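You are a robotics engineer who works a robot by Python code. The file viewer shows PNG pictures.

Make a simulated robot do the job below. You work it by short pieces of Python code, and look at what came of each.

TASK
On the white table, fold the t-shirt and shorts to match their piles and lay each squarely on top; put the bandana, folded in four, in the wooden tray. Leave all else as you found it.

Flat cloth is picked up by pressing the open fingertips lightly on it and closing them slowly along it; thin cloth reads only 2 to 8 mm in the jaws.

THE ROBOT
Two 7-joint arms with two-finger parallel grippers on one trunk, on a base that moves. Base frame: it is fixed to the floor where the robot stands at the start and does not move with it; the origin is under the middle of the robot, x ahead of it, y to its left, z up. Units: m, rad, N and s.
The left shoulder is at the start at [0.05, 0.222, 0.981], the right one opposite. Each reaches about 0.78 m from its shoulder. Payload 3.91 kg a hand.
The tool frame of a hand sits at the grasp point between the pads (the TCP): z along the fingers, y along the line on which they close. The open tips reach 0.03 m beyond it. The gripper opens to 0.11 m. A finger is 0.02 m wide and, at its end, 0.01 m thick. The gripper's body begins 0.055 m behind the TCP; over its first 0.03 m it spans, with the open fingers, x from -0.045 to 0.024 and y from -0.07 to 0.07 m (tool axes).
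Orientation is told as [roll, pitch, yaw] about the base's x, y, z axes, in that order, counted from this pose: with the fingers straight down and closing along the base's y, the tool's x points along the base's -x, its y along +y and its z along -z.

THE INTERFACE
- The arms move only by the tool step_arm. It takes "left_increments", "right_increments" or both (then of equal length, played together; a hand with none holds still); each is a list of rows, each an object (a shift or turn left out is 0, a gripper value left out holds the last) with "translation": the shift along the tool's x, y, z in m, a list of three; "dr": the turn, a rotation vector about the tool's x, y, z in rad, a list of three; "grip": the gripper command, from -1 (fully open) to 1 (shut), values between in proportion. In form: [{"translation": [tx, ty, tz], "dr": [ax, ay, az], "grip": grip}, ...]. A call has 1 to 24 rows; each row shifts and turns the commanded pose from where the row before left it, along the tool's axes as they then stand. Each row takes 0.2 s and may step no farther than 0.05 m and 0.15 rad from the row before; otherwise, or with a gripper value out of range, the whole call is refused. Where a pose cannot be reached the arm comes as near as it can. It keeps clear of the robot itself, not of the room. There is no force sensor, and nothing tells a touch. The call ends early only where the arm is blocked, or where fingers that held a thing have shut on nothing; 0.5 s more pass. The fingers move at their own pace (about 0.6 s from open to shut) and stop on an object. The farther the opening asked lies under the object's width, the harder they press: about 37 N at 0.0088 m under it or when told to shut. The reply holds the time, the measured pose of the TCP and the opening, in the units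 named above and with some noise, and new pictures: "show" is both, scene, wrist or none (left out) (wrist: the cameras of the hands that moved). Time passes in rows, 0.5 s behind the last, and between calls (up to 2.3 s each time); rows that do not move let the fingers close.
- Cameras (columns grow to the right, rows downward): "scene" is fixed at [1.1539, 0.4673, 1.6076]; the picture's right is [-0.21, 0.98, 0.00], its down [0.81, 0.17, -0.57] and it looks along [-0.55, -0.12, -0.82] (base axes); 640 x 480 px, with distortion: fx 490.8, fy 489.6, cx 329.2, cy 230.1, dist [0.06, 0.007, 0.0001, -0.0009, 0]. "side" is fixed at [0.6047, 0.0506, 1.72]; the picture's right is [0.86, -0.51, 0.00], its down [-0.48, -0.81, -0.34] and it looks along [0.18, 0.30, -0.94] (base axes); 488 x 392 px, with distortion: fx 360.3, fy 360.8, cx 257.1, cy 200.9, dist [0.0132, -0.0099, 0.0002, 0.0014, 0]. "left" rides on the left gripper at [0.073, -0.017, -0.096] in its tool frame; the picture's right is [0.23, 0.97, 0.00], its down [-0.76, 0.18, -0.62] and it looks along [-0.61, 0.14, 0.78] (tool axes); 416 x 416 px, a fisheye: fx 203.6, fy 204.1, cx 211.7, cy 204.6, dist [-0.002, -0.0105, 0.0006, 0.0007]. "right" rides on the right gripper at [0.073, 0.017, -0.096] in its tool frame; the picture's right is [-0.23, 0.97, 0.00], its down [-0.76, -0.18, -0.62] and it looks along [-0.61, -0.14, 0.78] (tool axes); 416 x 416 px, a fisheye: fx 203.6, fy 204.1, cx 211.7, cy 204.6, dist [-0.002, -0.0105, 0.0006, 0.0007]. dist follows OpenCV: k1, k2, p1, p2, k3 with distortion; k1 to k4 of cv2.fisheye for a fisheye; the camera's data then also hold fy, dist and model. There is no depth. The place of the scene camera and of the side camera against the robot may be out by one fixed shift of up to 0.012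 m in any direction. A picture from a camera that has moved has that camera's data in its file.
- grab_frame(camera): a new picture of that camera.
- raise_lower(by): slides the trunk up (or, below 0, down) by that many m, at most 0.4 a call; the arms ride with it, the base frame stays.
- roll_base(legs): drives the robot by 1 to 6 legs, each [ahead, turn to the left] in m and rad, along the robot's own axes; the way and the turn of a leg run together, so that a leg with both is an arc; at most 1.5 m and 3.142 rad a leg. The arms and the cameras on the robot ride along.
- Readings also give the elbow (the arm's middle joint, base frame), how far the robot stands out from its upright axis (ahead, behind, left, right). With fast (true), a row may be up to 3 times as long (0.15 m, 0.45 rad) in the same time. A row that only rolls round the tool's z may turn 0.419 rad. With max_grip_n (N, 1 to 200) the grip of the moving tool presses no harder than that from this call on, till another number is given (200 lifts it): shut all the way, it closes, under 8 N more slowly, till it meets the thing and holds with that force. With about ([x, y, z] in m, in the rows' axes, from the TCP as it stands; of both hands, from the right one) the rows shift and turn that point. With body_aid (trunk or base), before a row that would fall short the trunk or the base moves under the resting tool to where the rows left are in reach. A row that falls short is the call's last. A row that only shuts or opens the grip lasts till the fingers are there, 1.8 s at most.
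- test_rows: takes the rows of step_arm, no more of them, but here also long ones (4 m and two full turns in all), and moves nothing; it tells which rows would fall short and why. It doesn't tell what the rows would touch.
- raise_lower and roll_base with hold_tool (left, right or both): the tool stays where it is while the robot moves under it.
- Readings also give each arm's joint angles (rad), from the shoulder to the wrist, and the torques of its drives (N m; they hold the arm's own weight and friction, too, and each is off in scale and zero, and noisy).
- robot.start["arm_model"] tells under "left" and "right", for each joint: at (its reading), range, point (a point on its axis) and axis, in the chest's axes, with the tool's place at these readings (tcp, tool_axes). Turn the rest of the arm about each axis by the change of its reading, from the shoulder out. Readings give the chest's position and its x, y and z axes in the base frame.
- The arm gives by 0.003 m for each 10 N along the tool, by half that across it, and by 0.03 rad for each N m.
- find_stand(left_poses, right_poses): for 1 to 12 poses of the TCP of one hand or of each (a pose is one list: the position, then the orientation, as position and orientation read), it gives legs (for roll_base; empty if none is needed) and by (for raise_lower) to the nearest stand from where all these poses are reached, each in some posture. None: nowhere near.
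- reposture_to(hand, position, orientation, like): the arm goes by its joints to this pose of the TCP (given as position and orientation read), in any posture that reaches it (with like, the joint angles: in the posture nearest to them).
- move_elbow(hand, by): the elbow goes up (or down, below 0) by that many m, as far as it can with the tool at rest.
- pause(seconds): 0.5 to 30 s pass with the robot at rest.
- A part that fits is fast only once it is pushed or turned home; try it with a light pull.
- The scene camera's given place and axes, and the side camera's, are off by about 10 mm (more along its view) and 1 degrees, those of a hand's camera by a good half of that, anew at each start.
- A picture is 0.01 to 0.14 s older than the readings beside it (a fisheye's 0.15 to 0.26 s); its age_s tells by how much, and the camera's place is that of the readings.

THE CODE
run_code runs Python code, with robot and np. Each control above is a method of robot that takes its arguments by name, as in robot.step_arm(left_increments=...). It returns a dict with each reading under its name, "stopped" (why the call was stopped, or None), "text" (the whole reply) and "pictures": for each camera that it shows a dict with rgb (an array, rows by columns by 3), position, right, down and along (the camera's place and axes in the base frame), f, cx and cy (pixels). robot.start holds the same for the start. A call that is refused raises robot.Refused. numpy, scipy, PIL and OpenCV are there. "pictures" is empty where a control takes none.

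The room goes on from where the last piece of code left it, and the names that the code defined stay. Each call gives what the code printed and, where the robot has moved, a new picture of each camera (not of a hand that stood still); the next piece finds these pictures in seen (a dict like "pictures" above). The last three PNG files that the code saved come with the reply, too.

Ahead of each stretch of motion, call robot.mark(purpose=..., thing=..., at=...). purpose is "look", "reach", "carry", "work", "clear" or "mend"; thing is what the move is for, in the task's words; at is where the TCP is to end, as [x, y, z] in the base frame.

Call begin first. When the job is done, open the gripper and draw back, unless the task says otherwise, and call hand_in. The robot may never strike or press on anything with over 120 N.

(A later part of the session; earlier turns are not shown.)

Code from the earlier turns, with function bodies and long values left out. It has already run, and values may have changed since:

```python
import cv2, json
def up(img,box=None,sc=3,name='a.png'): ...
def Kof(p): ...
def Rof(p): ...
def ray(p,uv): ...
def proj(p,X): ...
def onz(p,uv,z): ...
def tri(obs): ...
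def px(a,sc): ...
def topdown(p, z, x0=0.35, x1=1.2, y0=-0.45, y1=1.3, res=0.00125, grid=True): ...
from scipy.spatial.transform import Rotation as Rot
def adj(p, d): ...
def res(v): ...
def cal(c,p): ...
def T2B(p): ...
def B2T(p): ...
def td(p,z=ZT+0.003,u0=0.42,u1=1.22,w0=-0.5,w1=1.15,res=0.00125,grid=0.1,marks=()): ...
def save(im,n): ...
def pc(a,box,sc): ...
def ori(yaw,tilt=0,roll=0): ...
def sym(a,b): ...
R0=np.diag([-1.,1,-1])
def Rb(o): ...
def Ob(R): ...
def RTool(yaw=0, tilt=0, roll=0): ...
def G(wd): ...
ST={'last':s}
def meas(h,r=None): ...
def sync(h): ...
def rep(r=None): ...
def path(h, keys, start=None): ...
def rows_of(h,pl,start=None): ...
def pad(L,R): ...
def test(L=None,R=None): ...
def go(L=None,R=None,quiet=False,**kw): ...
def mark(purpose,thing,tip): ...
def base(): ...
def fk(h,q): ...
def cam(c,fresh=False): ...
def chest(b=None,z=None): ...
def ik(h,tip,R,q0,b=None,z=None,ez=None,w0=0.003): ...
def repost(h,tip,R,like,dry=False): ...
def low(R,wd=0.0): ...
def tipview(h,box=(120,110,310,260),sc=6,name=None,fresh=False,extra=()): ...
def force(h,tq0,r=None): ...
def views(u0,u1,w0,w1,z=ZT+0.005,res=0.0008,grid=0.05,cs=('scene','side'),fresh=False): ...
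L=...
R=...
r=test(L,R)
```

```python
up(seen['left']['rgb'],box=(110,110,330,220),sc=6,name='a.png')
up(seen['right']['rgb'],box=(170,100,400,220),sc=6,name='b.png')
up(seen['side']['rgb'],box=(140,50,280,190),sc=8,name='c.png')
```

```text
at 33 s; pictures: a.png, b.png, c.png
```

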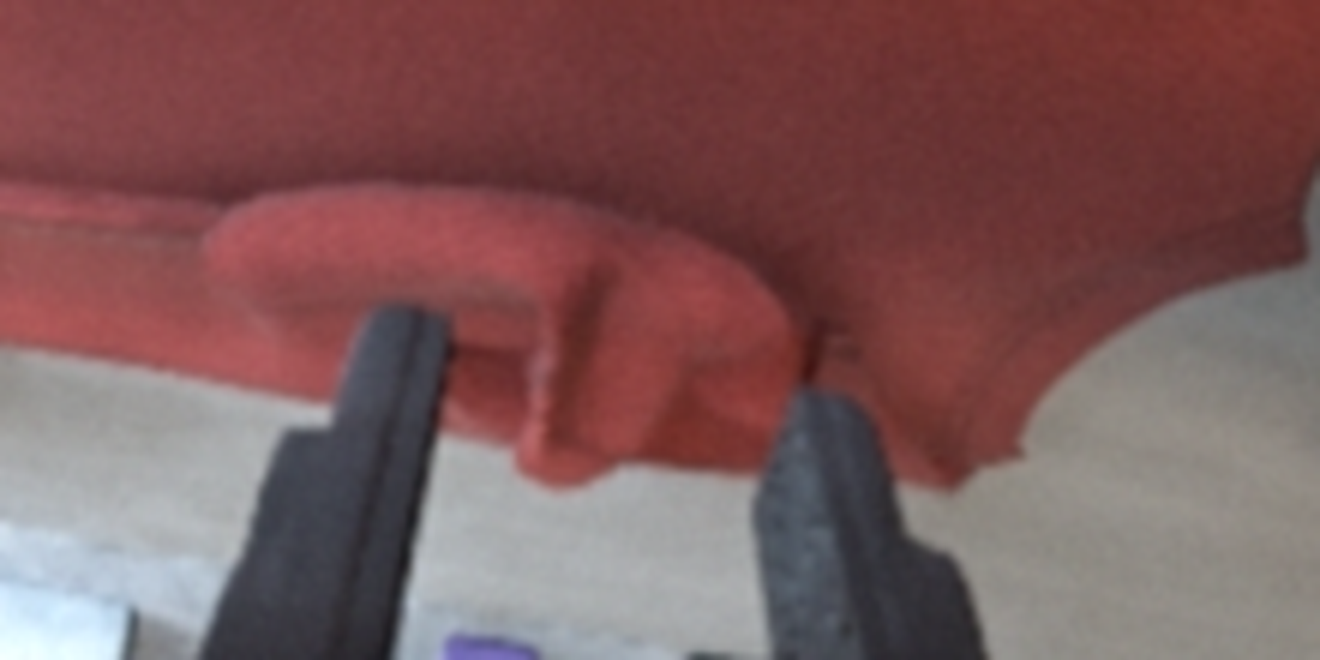

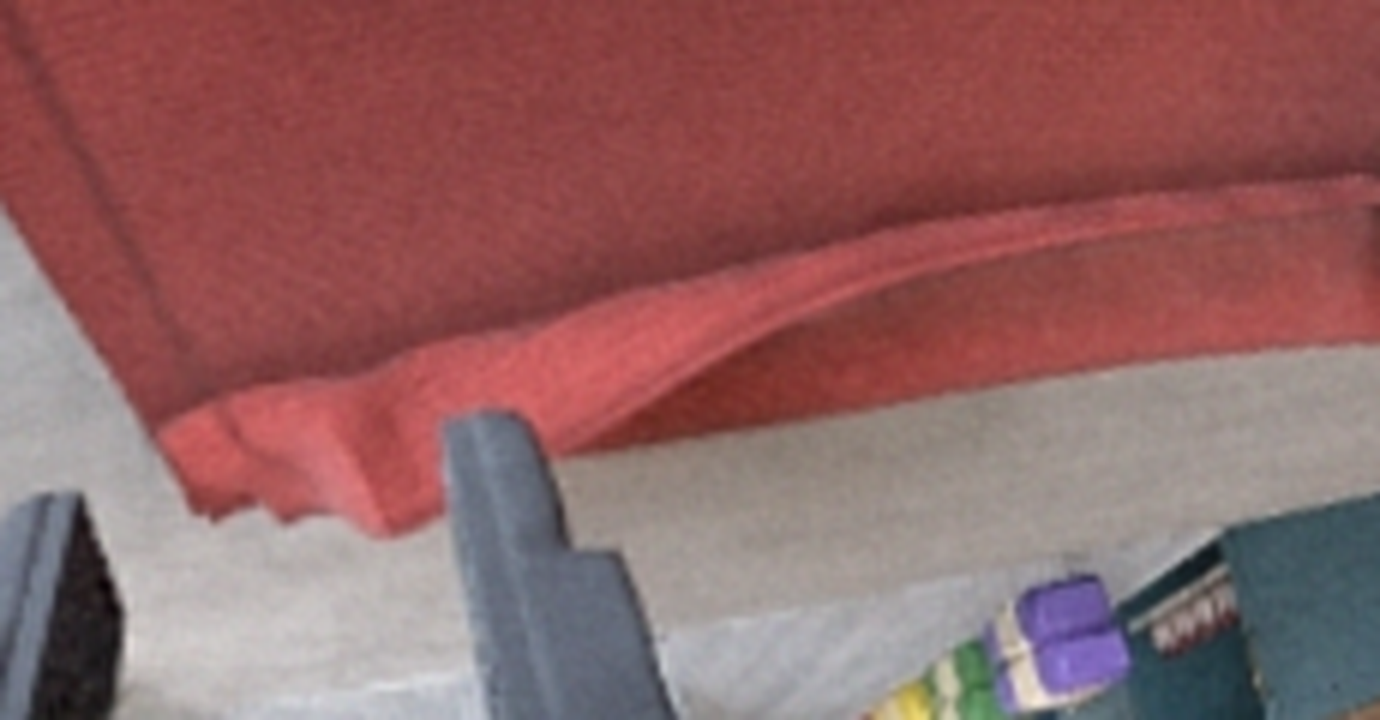

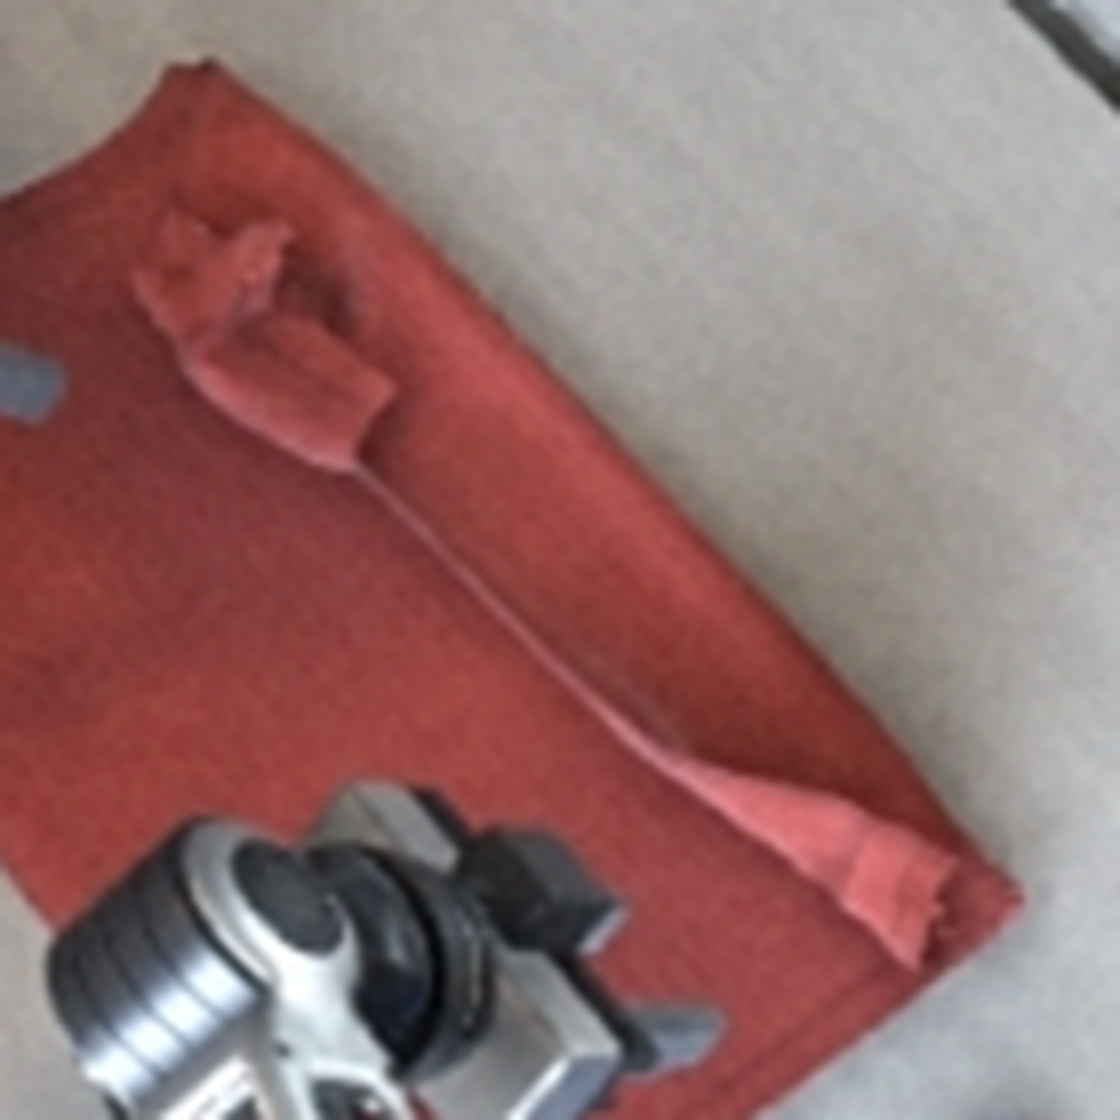

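```python
mark('work','t-shirt',(0.73,0.62,0.81))
V=RTool(0,0)
L=path('left',[(4,(0.85,0.625,0.868),RTool(0,0.25),0.035),(6,(0.888,0.62,0.845),RTool(0,0.1)),(8,(0.885,0.62,0.814),V),(11,(0.84,0.62,0.810)),(17,(0.735,0.62,0.807)),(20,(0.70,0.62,0.85))])
R=path('right',[(4,(0.875,0.31,0.86),RTool(0,0.25),0.025),(6,(0.915,0.31,0.84),RTool(0,0.1)),(8,(0.912,0.31,0.812),V),(11,(0.88,0.31,0.809)),(17,(0.805,0.31,0.8065)),(20,(0.76,0.31,0.85))])
r=test(L,R)
if 'every row' in r['text']: go(L,R)
views(0.5,1.1,0.2,0.85,fresh=True)
up(robot.grab_frame(camera='scene')['pictures']['scene']['rgb'],box=(310,240,640,400),sc=4,name='a.png')
```

```text
left max step 0.031 0.088 rows 20
right max step 0.029 0.088 rows 20
every row is in reach
t 37.4 stopped None base [0.347 0.498] 0.004 chest z 0.981
  left tip [0.7003 0.6202 0.85  ] rpy [-0.002 -0.002 -0.004] err [0.3 0.2 0. ] w 0.0339 q [1.648, 0.693, -1.337, 2.075, 1.761, -1.785, 1.401] elb [0.63 0.89 1.  ]
  right tip [0.7594 0.3098 0.8493] rpy [ 0.005 -0.005 -0.001] err [-0.6 -0.2 -0.7] w 0.0253 q [1.988, 0.824, -1.792, 1.897, -1.279, 1.56, -2.096] elb [0.6  0.07 1.06]
at 37 s; pictures: scene, right, left, side, v_scene.png, v_side.png, a.png
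```

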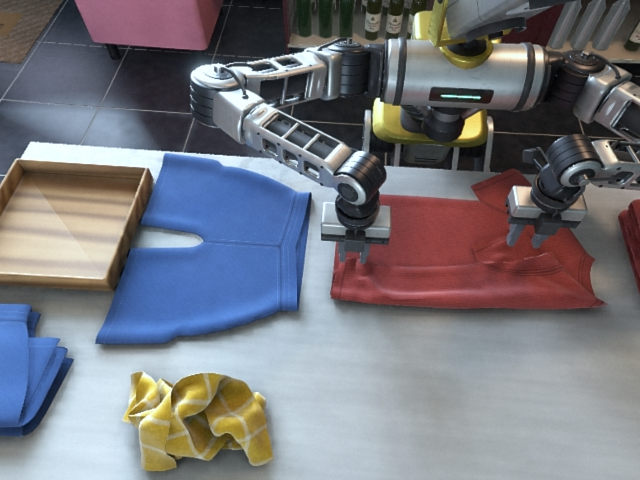

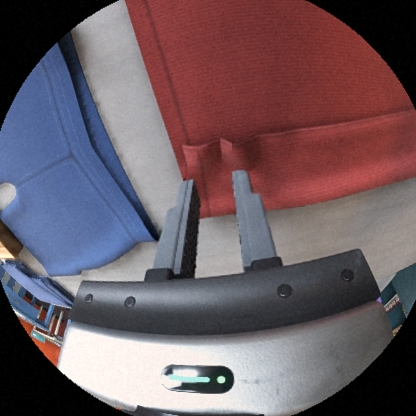

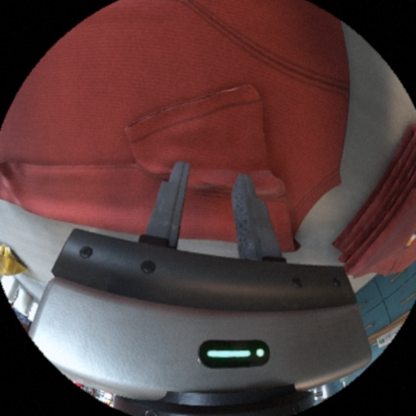

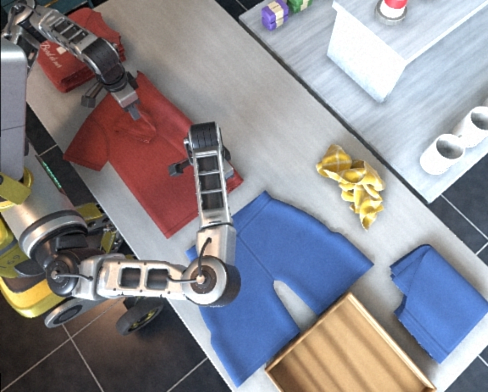

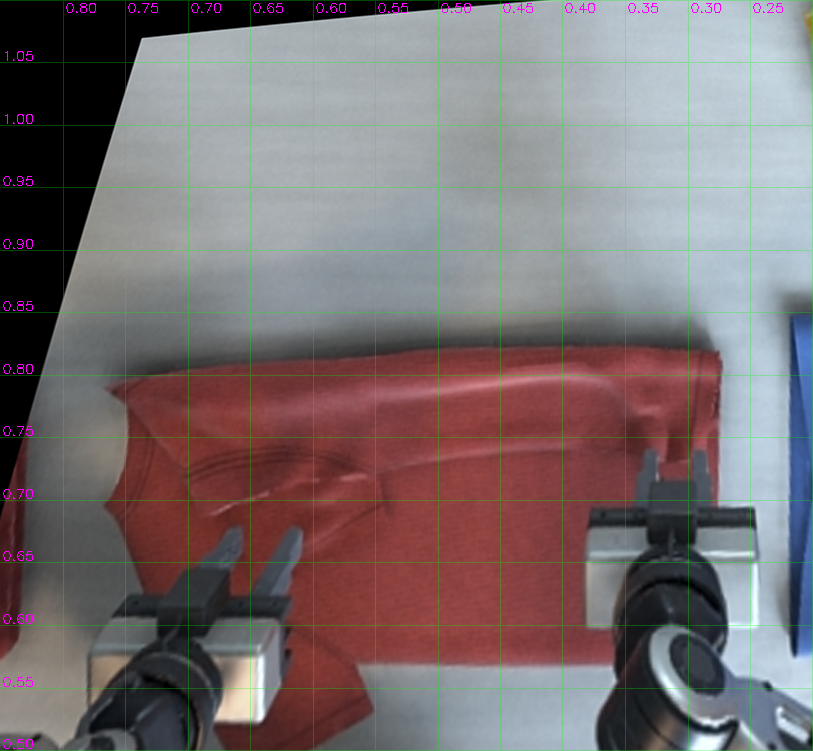

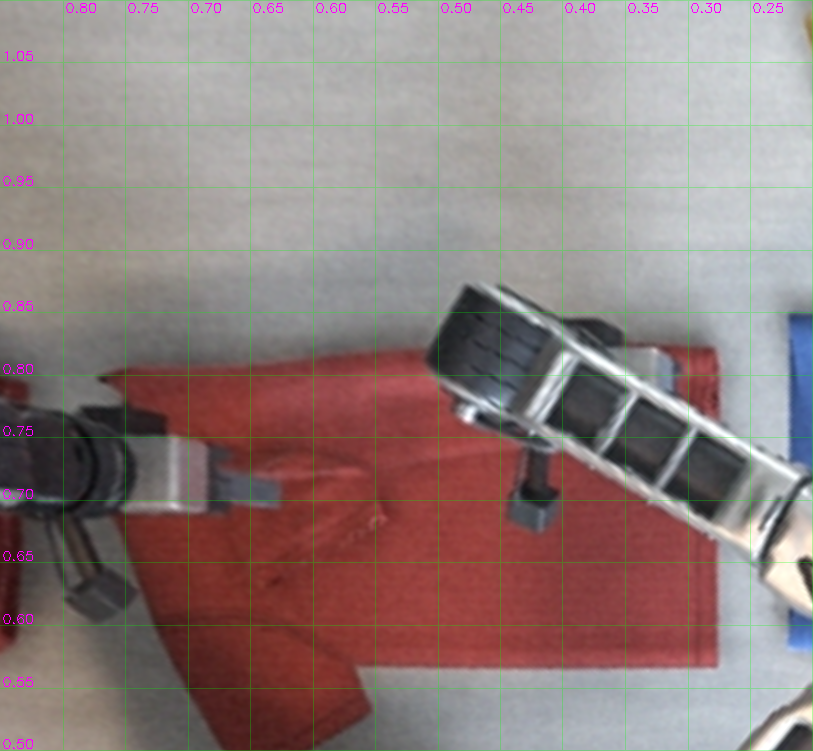

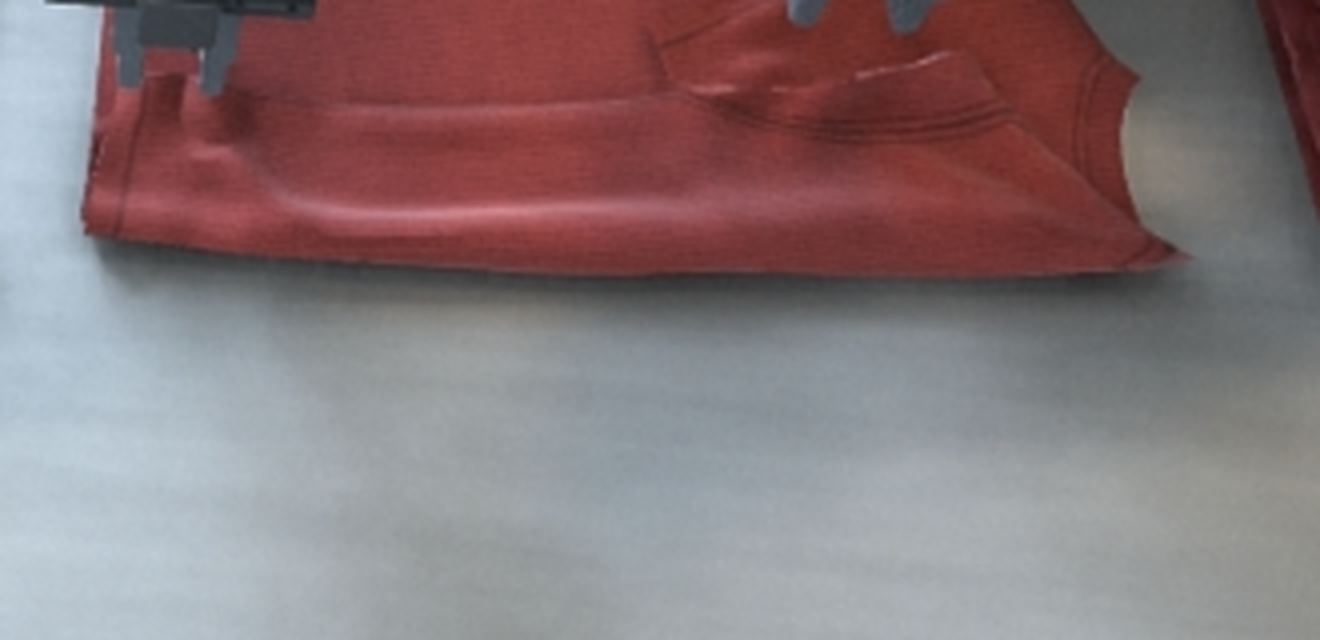

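```python
save(td(cam('left'),z=0.805,u0=0.52,u1=0.88,w0=0.44,w1=0.82,res=0.0004,grid=0.025),'a.png')
save(td(cam('right'),z=0.805,u0=0.54,u1=0.88,w0=0.2,w1=0.58,res=0.0004,grid=0.025),'b.png')
views(0.42,0.9,0.2,0.85,cs=('scene',))
```

```text
at 37 s; pictures: a.png, b.png, v_scene.png
```

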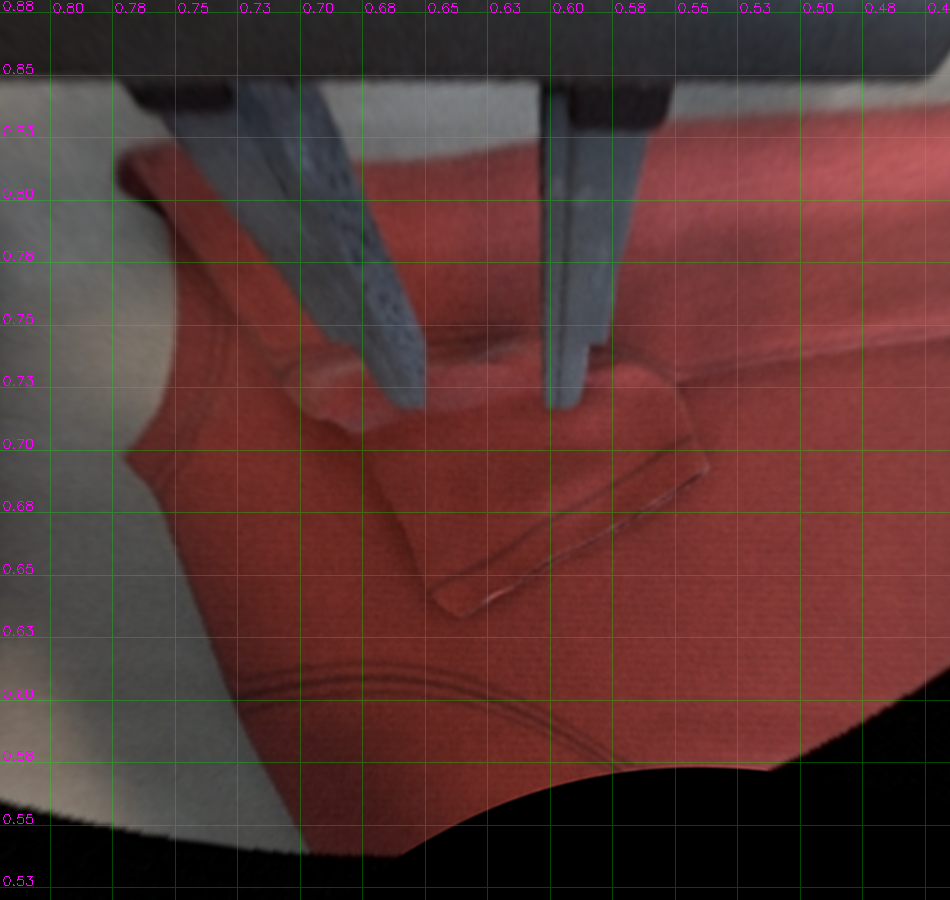

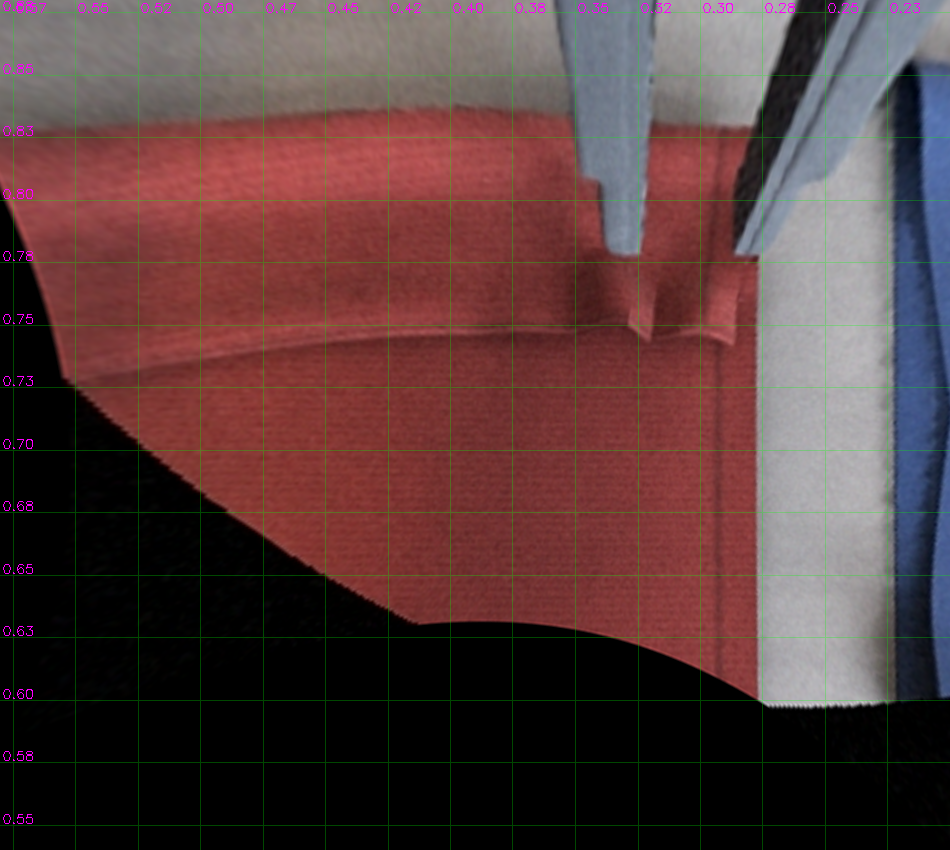

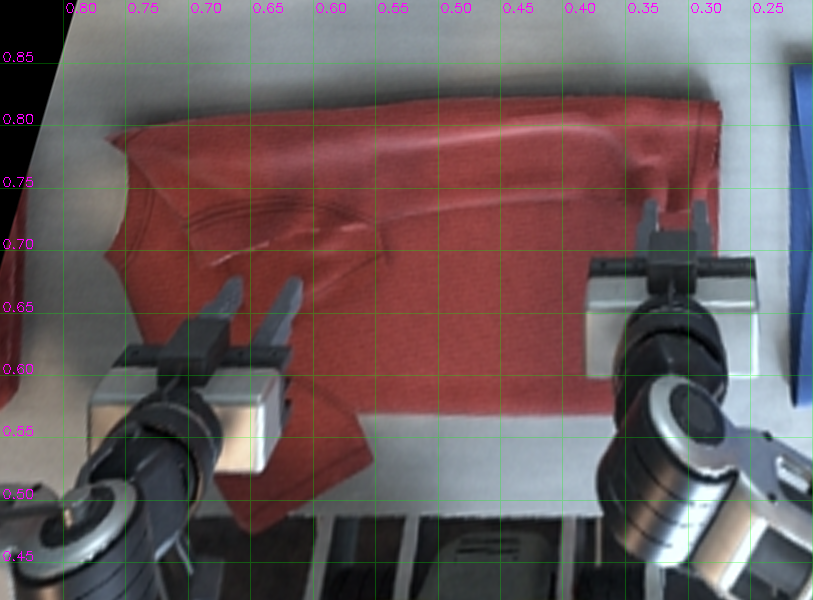

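```python
def two(a,b,yaw=None,tilt=0):
    # fingertip middles: a is the -y finger, b the +y finger
    a=np.array(a,float);b=np.array(b,float);d=b-a;n=np.linalg.norm(d)
    y=np.arctan2(d[1],d[0])-np.pi/2
    if yaw is not None: y+=2*np.pi*np.round((yaw-y)/2/np.pi)
    R=Rot.from_euler('z',y).as_matrix()@Rot.from_euler('x',np.arcsin(d[2]/n)).as_matrix()@Rot.from_euler('y',-tilt).as_matrix()@R0
    return (a+b)/2,R,n-0.01
mark('mend','t-shirt',(0.745,0.695,0.802))
pl,Rl,gl=two((0.685,0.695,0.8005),(0.738,0.695,0.8035)); pr,Rr,gr=two((0.726,0.32,0.8005),(0.768,0.32,0.803))
L=path('left',[(11,pl+[0,0,0.025],Rl,gl),(14,pl)])
R=path('right',[(11,pr+[0,0,0.025],Rr,gr),(14,pr)])
r=test(L,R)
if 'every row' in r['text']: go(L,R)
```

```text
left max step 0.012 0.143 rows 14
right max step 0.01 0.143 rows 14
every row is in reach
t 40.7 stopped None base [0.347 0.498] 0.004 chest z 0.9821
  left tip [0.7118 0.6953 0.8038] rpy [ 0.061  0.    -1.57 ] err [0.3 0.3 1.8] w 0.0428 q [1.496, 0.967, -1.33, 2.175, 1.58, -1.721, -0.375] elb [0.58 0.95 0.97]
  right tip [0.7469 0.32   0.8038] rpy [ 0.059  0.    -1.573] err [-0.1  0.   2. ] w 0.0314 q [2.018, 0.815, -1.96, 2.028, -1.375, 1.368, -0.424] elb [0.6  0.07 1.07]
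at 41 s; pictures: scene, right, left, side
```

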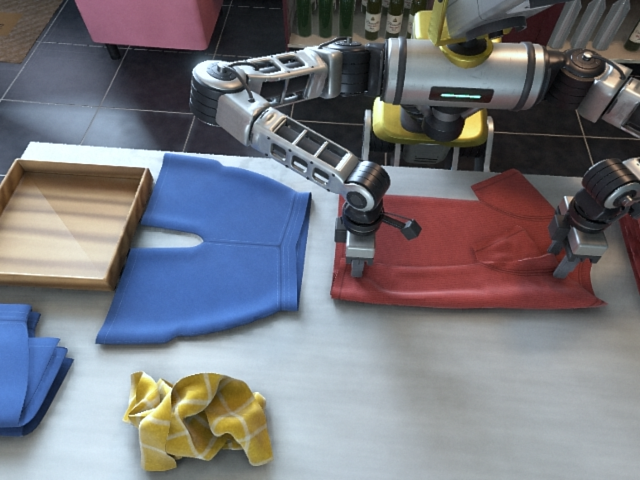

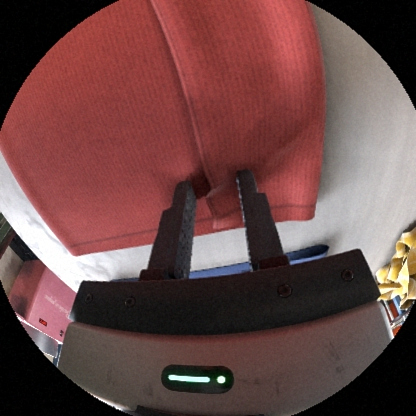

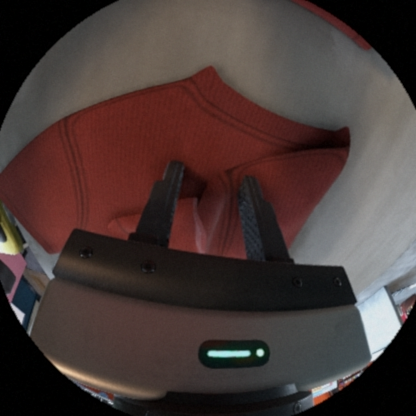

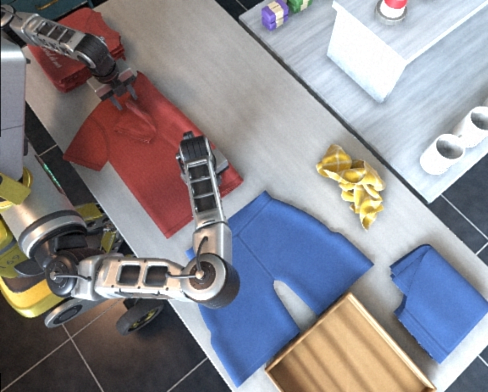

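```python
pl,Rl,gl=two((0.685,0.695,0.8005),(0.778,0.695,0.8037)); pr,Rr,gr=two((0.726,0.32,0.8005),(0.798,0.32,0.8033))
L=path('left',[(8,pl,Rl,gl)])
R=path('right',[(8,pr,Rr,gr)])
go(L,R)
views(0.42,0.95,0.2,0.85,fresh=True)
```

```text
t 42.8 stopped None base [0.347 0.498] 0.004 chest z 0.9818
  left tip [0.7309 0.6953 0.8035] rpy [ 0.033 -0.002 -1.577] err [-0.6  0.3  1.4] w 0.0827 q [1.494, 0.925, -1.333, 2.072, 1.587, -1.733, -0.442] elb [0.59 0.94 0.97]
  right tip [0.7615 0.3204 0.8037] rpy [ 0.037  0.005 -1.573] err [-0.5  0.4  1.8] w 0.0617 q [1.995, 0.787, -1.951, 1.944, -1.347, 1.379, -0.478] elb [0.6  0.08 1.07]
at 43 s; pictures: scene, right, left, side, v_scene.png, v_side.png
```

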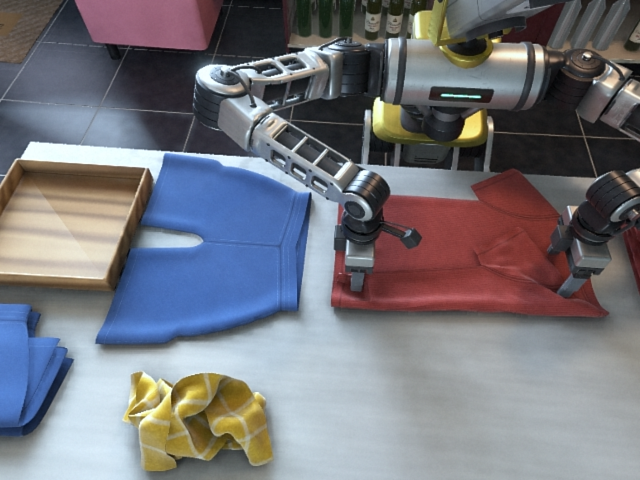

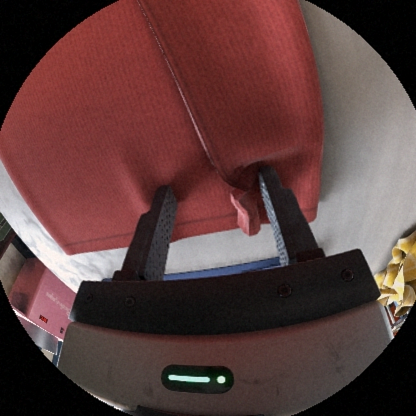

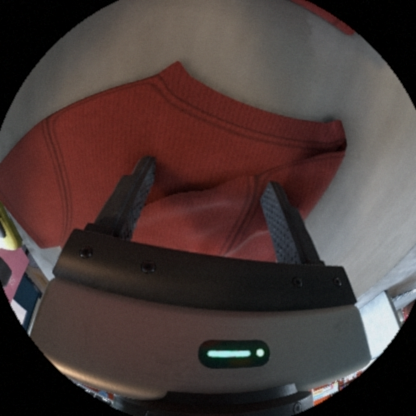

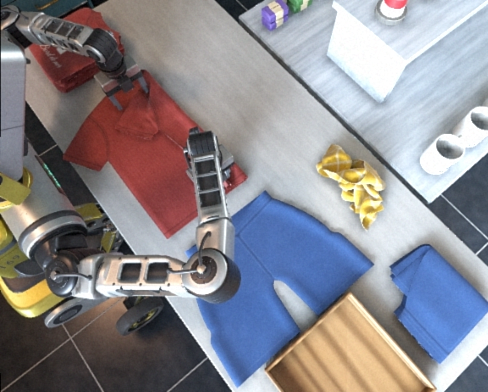

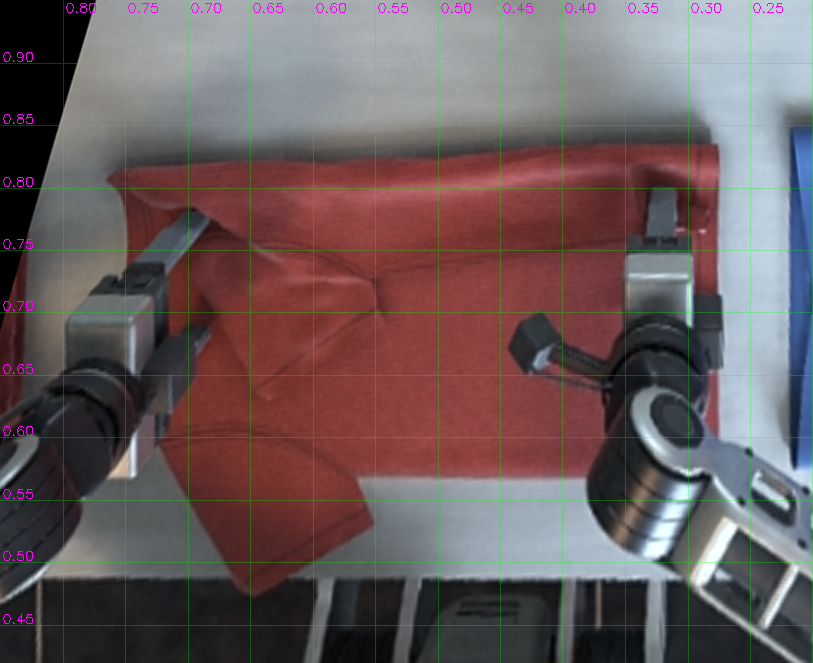

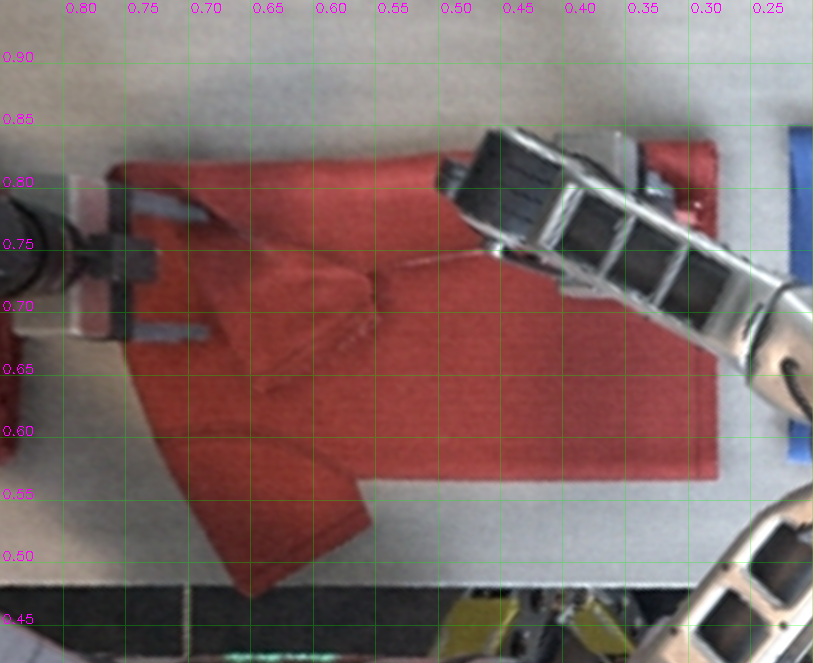

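```python
pl,Rl,gl=two((0.685,0.695,0.8005),(0.8045,0.695,0.8037)); pr,Rr,gr=two((0.726,0.32,0.8005),(0.820,0.32,0.8033))
L=path('left',[(5,pl,Rl,gl)])
R=path('right',[(5,pr,Rr,gr)])
go(L,R)
views(0.42,0.95,0.2,0.85,fresh=True)
```

```text
t 44.6 stopped None base [0.347 0.498] 0.004 chest z 0.9818
  left tip [0.7442 0.6951 0.8033] rpy [ 0.021 -0.003 -1.571] err [-0.5  0.1  1.2] w 0.1096 q [1.494, 0.897, -1.335, 2.005, 1.585, -1.738, -0.473] elb [0.59 0.94 0.97]
  right tip [0.7723 0.3203 0.8037] rpy [ 0.026  0.    -1.573] err [-0.7  0.3  1.8] w 0.0843 q [1.981, 0.761, -1.948, 1.888, -1.337, 1.391, -0.51] elb [0.61 0.08 1.07]
at 45 s; pictures: scene, right, left, side, v_scene.png, v_side.png
```

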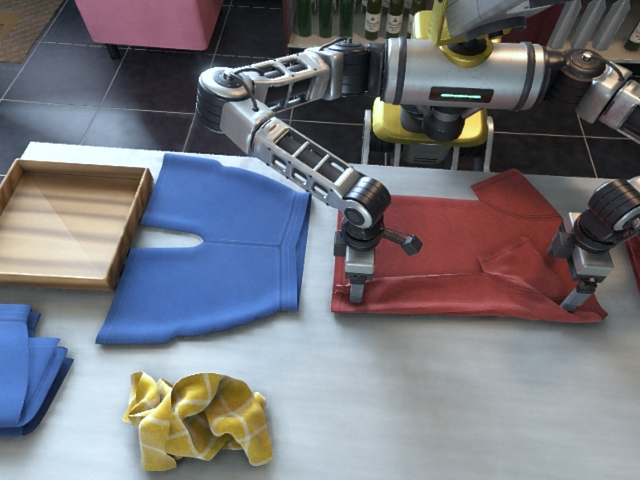

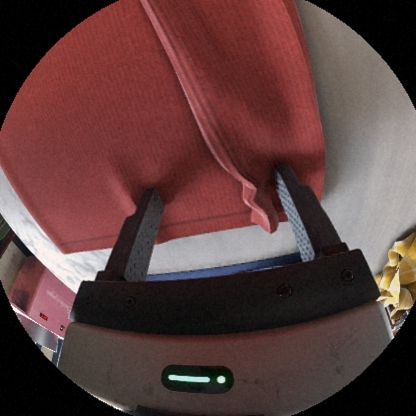

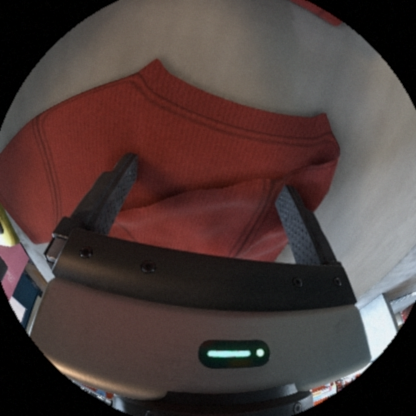

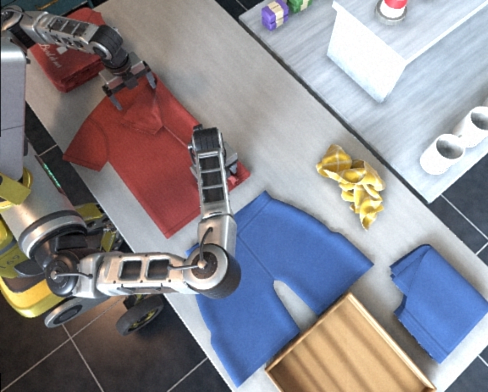

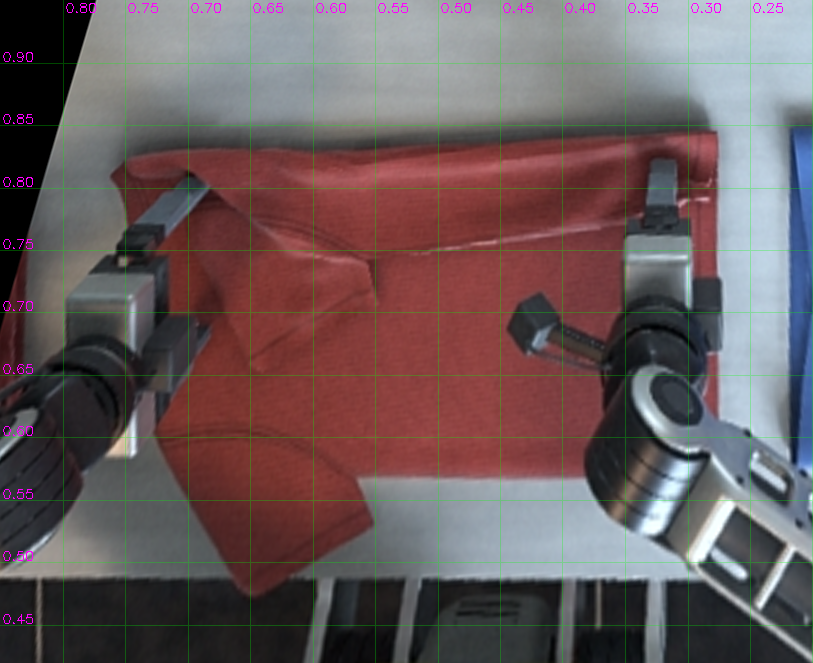

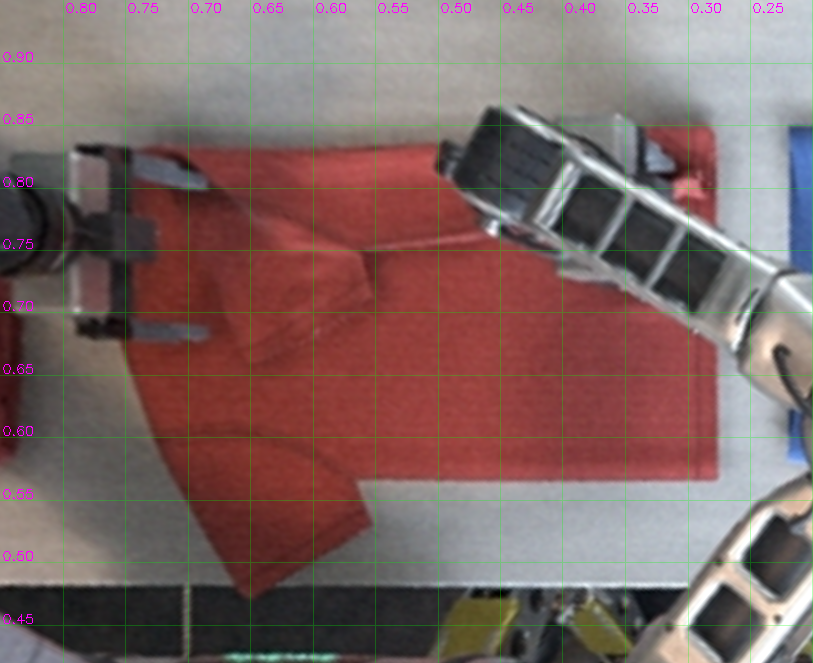

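```python
YM=-np.pi/2
for z in (1.08,1.13,1.18,1.22):
    print('chest',z)
    for h,tip,R_ in [('left',(0.512,0.642,0.8),RTool(YM)),('left',(0.645,0.642,0.9),RTool(YM,0,-0.3)),('left',(0.75,0.642,0.82),RTool(YM,0,-0.7)),('right',(0.587,0.295,0.8),RTool(YM)),('right',(0.69,0.295,0.815),RTool(YM,0,-0.7))]:
        q,e,el=ik(h,tip,R_,np.array(ST['last'][h+'_joint angles']),z=z); print('  ',h,tip,q.round(2),round(e,4),el.round(2))
L=path('left',[(3,(0.735,0.695,0.84)),(12,(0.515,0.645,0.84),RTool(YM),0.035),(15,(0.512,0.642,0.801))])
R=path('right',[(3,(0.765,0.32,0.84)),(12,(0.59,0.295,0.84),RTool(YM),0.03),(15,(0.587,0.295,0.801))])
test(L,R);
```

```text
chest 1.08
   left (0.512, 0.642, 0.8) [ 1.17  0.65 -1.6   2.49  1.26 -1.7   0.26] 0.0618 [0.62 0.89 0.98]
   left (0.645, 0.642, 0.9) [ 1.48  0.76 -1.36  2.1   1.89 -1.79 -0.18] 0.0 [0.62 0.91 1.06]
   left (0.75, 0.642, 0.82) [ 1.34  0.41 -1.48  1.17  1.87 -1.99 -0.73] 0.0001 [0.67 0.82 1.02]
   right (0.587, 0.295, 0.8) [ 1.78  1.05 -2.11  2.49 -1.76  1.28 -0.13] 0.0216 [0.56 0.03 1.1 ]
   right (0.69, 0.295, 0.815) [ 1.65  0.68 -2.01  1.56 -0.99  1.67 -0.79] 0.0 [0.64 0.11 1.09]
chest 1.13
   left (0.512, 0.642, 0.8) [ 0.98  0.73 -1.7   2.49  0.96 -1.64  0.21] 0.0411 [0.59 0.9  1.  ]
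   left (0.645, 0.642, 0.9) [ 1.37  0.77 -1.42  2.11  1.75 -1.72 -0.22] 0.0 [0.62 0.91 1.09]
   left (0.75, 0.642, 0.82) [ 1.23  0.38 -1.44  1.09  1.76 -1.95 -0.8 ] 0.0001 [0.66 0.81 1.04]
   right (0.587, 0.295, 0.8) [ 1.62  1.04 -2.19  2.49 -2.02  1.22 -0.04] 0.0044 [0.56 0.03 1.13]
   right (0.69, 0.295, 0.815) [ 1.54  0.64 -2.03  1.49 -1.05  1.6  -0.83] 0.0001 [0.65 0.11 1.11]
chest 1.18
   left (0.512, 0.642, 0.8) [ 0.83  0.81 -1.77  2.49  0.7  -1.57  0.17] 0.0109 [0.56 0.92 1.03]
   left (0.645, 0.642, 0.9) [ 1.27  0.77 -1.48  2.08  1.62 -1.65 -0.26] 0.0 [0.61 0.91 1.11]
   left (0.75, 0.642, 0.82) [ 1.16  0.32 -1.47  0.97  1.69 -1.88 -0.9 ] 0.0001 [0.66 0.8  1.07]
   right (0.587, 0.295, 0.8) [ 1.46  0.99 -2.21  2.4  -2.2   1.15  0.01] 0.0001 [0.57 0.04 1.15]
   right (0.69, 0.295, 0.815) [ 1.43  0.59 -2.04  1.38 -1.09  1.54 -0.89] 0.0001 [0.65 0.13 1.14]
chest 1.22
   left (0.512, 0.642, 0.8) [ 0.75  0.83 -1.8   2.42  0.57 -1.5   0.13] 0.0001 [0.54 0.93 1.06]
   left (0.645, 0.642, 0.9) [ 1.19  0.76 -1.52  2.03  1.52 -1.59 -0.3 ] 0.0 [0.61 0.91 1.14]
   left (0.75, 0.642, 0.82) [ 1.1   0.26 -1.49  0.82  1.64 -1.83 -0.99] 0.0002 [0.66 0.78 1.09]
   right (0.587, 0.295, 0.8) [ 1.33  0.95 -2.22  2.3  -2.3   1.09  0.02] 0.0001 [0.58 0.04 1.16]
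   right (0.69, 0.295, 0.815) [ 1.34  0.54 -2.04  1.27 -1.12  1.49 -0.94] 0.0001 [0.65 0.14 1.15]
left max step 0.036 0.003 rows 15
right max step 0.028 0.003 rows 15
left hand would fall short: row 9, 10, 11, 12, 14, 15 (row 9: joint 4 at its end (1 is at the shoulder); short by 0.024 m and 0.0 rad; no clear posture reaches the last pose from here; it does with the base -0.1 m ahead and 0.0 to the left; it does with the tool turned by [-0.07, 0.524, 0.0] rad about the base axes; with body_aid the robot looks for a place from which the rows are in reach)
right hand would fall short: row 11, 12, 13, 14, 15 (row 11: joint 4 at its end (1 is at the shoulder); short by 0.004 m and 0.0 rad; the last pose is in reach with the trunk moved by -0.1 m; with body_aid the robot looks for a place from which the rows are in reach)
at 45 s; pictures: scene, side
```

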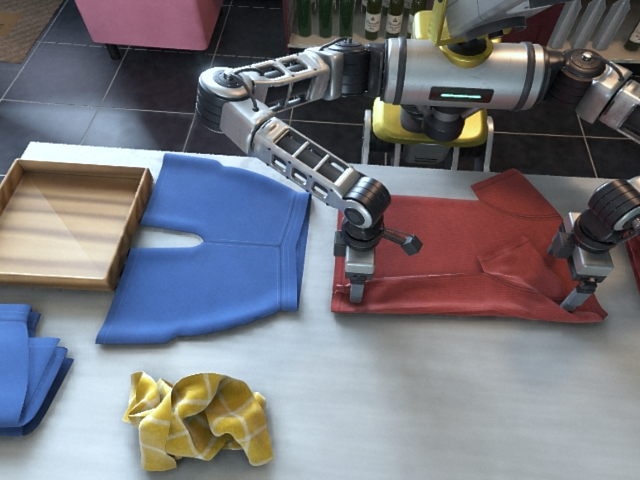

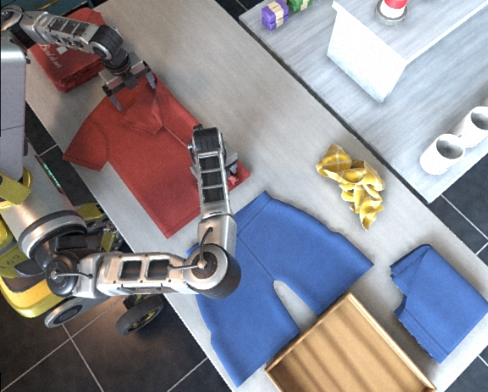

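```python
def ikm(h,tip,R,q0,b,z):
    best=None
    for ez in (None,0.1,0.0,-0.1):
        q,e,el=ik(h,tip,R,np.array(q0),b=b,z=z,ez=ez,w0=0.001)
        if best is None or e<best[1]-1e-4: best=(q,e,el)
    return best
for bu,z in ((0.25,1.02),(0.25,1.08),(0.27,1.12)):
    print('base',bu,'chest',z)
    for h,tip,R_ in [('left',(0.512,0.642,0.8),RTool(YM)),('left',(0.745,0.642,0.82),RTool(YM,0,-0.5)),('right',(0.587,0.295,0.8),RTool(YM)),('right',(0.69,0.295,0.815),RTool(YM,0,-0.7))]:
        q,e,el=ikm(h,tip,R_,ST['last'][h+'_joint angles'],(bu,0.498,0),z); print('  ',h,tip,q.round(2),round(e,4),el.round(2))
```

```text
base 0.25 chest 1.02
   left (0.512, 0.642, 0.8) [ 1.4   0.84 -1.4   2.49  1.54 -1.69  0.06] 0.0 [0.51 0.93 0.99]
   left (0.745, 0.642, 0.82) [ 1.55  0.25 -1.56  0.79  1.83 -1.99 -0.97] 0.0 [0.59 0.77 1.02]
   right (0.587, 0.295, 0.8) [ 1.97  0.98 -2.02  2.25 -1.47  1.34 -0.36] 0.0 [0.47 0.04 1.08]
   right (0.69, 0.295, 0.815) [ 1.65  0.43 -1.89  1.   -0.99  1.97 -1.  ] 0.0 [0.58 0.17 1.04]
base 0.25 chest 1.08
   left (0.512, 0.642, 0.8) [ 1.23  0.85 -1.5   2.46  1.28 -1.63  0.02] 0.0 [0.5  0.93 1.01]
   left (0.745, 0.642, 0.82) [ 1.4   0.22 -1.42  0.74  1.63 -1.95 -1.01] 0.0 [0.59 0.77 1.03]
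   right (0.587, 0.295, 0.8) [ 1.83  0.95 -2.1   2.23 -1.65  1.23 -0.32] 0.0 [0.48 0.04 1.12]
   right (0.69, 0.295, 0.815) [ 1.54  0.4  -1.92  0.94 -1.04  1.89 -1.06] 0.0 [0.58 0.18 1.06]
base 0.27 chest 1.12
   left (0.512, 0.642, 0.8) [ 1.1   0.85 -1.58  2.47  1.09 -1.59  0.05] 0.0 [0.51 0.93 1.02]
   left (0.745, 0.642, 0.82) [ 1.32  0.29 -1.44  0.88  1.63 -1.87 -0.95] 0.0 [0.6  0.79 1.05]
   right (0.587, 0.295, 0.8) [ 1.72  0.95 -2.15  2.26 -1.8   1.17 -0.24] 0.0 [0.51 0.04 1.14]
   right (0.69, 0.295, 0.815) [ 1.49  0.44 -1.94  1.03 -1.05  1.78 -1.03] 0.0 [0.6  0.17 1.09]
at 45 s; pictures: none, as the robot has not moved
```

```python
def after(r):
    ST['last']=r
    for h in('left','right'): sync(h)
    rep()
mark('reach','t-shirt',(0.512,0.642,0.802))
r=robot.raise_lower(by=0.09); ST['last']=r
r=robot.roll_base(legs=[[-0.10,0]]); after(r)
L=path('left',[(6,(0.525,0.645,0.85),RTool(YM),0.036),(10,(0.514,0.642,0.81))])
R=path('right',[(6,(0.595,0.297,0.85),RTool(YM),0.03),(10,(0.587,0.294,0.81))])
r=test(L,R)
if 'every row' in r['text']: go(L,R)
```

```text
t 47.8 stopped None base [0.248 0.496] 0.005 chest z 1.0709
  left tip [0.6446 0.6954 0.8921] rpy [ 0.026 -0.002 -1.568] err [0. 0. 0.] w 0.1096 q [1.51, 0.901, -1.354, 2.007, 1.585, -1.726, -0.471] elb [0.49 0.94 1.06]
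  right tip [0.6732 0.3202 0.8908] rpy [ 0.031 -0.    -1.572] err [0. 0. 0.] w 0.0844 q [1.991, 0.761, -1.963, 1.892, -1.339, 1.375, -0.51] elb [0.51 0.08 1.16]
left max step 0.032 0.004 rows 10
right max step 0.02 0.005 rows 10
every row is in reach
t 50.9 stopped None base [0.247 0.496] 0.005 chest z 1.0715
  left tip [0.5142 0.642  0.8097] rpy [ 0.    0.   -1.57] err [ 0.2  0.  -0.3] w 0.0363 q [1.321, 0.855, -1.506, 2.447, 1.37, -1.616, 0.007] elb [0.5  0.93 1.02]
  right tip [0.5875 0.294  0.8101] rpy [ 0.003 -0.002 -1.571] err [ 0.5 -0.   0.1] w 0.0304 q [1.89, 0.948, -2.098, 2.227, -1.587, 1.251, -0.33] elb [0.48 0.04 1.12]
at 51 s; pictures: scene, right, left, side
```

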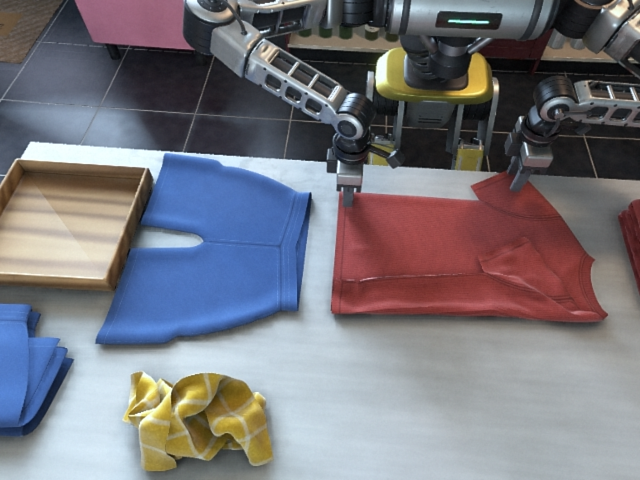

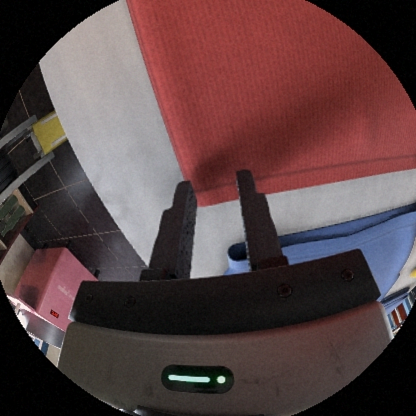

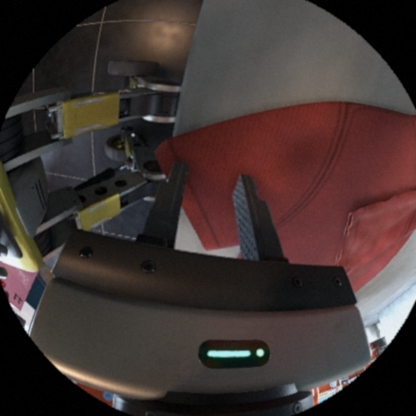

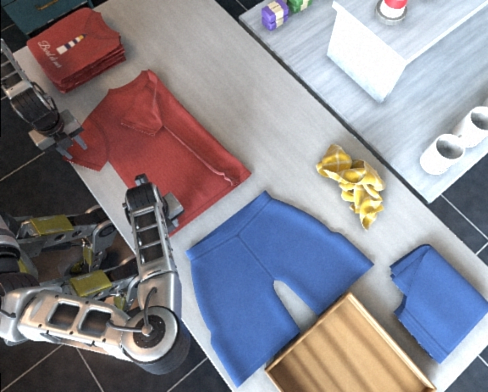

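```python
def tipmap(h,z=0.803,r=0.07,res=0.0002,fresh=False,name=None):
    tip,R=meas(h); wd=ST['last'][h+'_gripper_width']
    u0,u1,w0,w1=tip[0]-r,tip[0]+r,tip[1]-r,tip[1]+r
    im=td(cam(h,fresh),z=z,u0=u0,u1=u1,w0=w0,w1=w1,res=res,grid=0.02)
    im=np.clip(im*(150/max(np.percentile(im,90),60)),0,255).astype(np.uint8)
    for sy in(-1,1):
        pts=[tip+R@np.array([a,sy*(wd/2+b),0]) for a,b in((-.009,0),(.009,0),(.009,.009),(-.009,.009))]
        cv2.polylines(im,[np.array([[(w1-p[1])/res,(u1-p[0])/res] for p in pts]).astype(np.int32)],True,(0,255,255),1)
    save(im,name or 'm_'+h+'.png')
tipmap('left');tipmap('right'); views(0.42,0.95,0.2,0.85,cs=('side',))
```

```text
at 51 s; pictures: m_left.png, m_right.png, v_side.png
```

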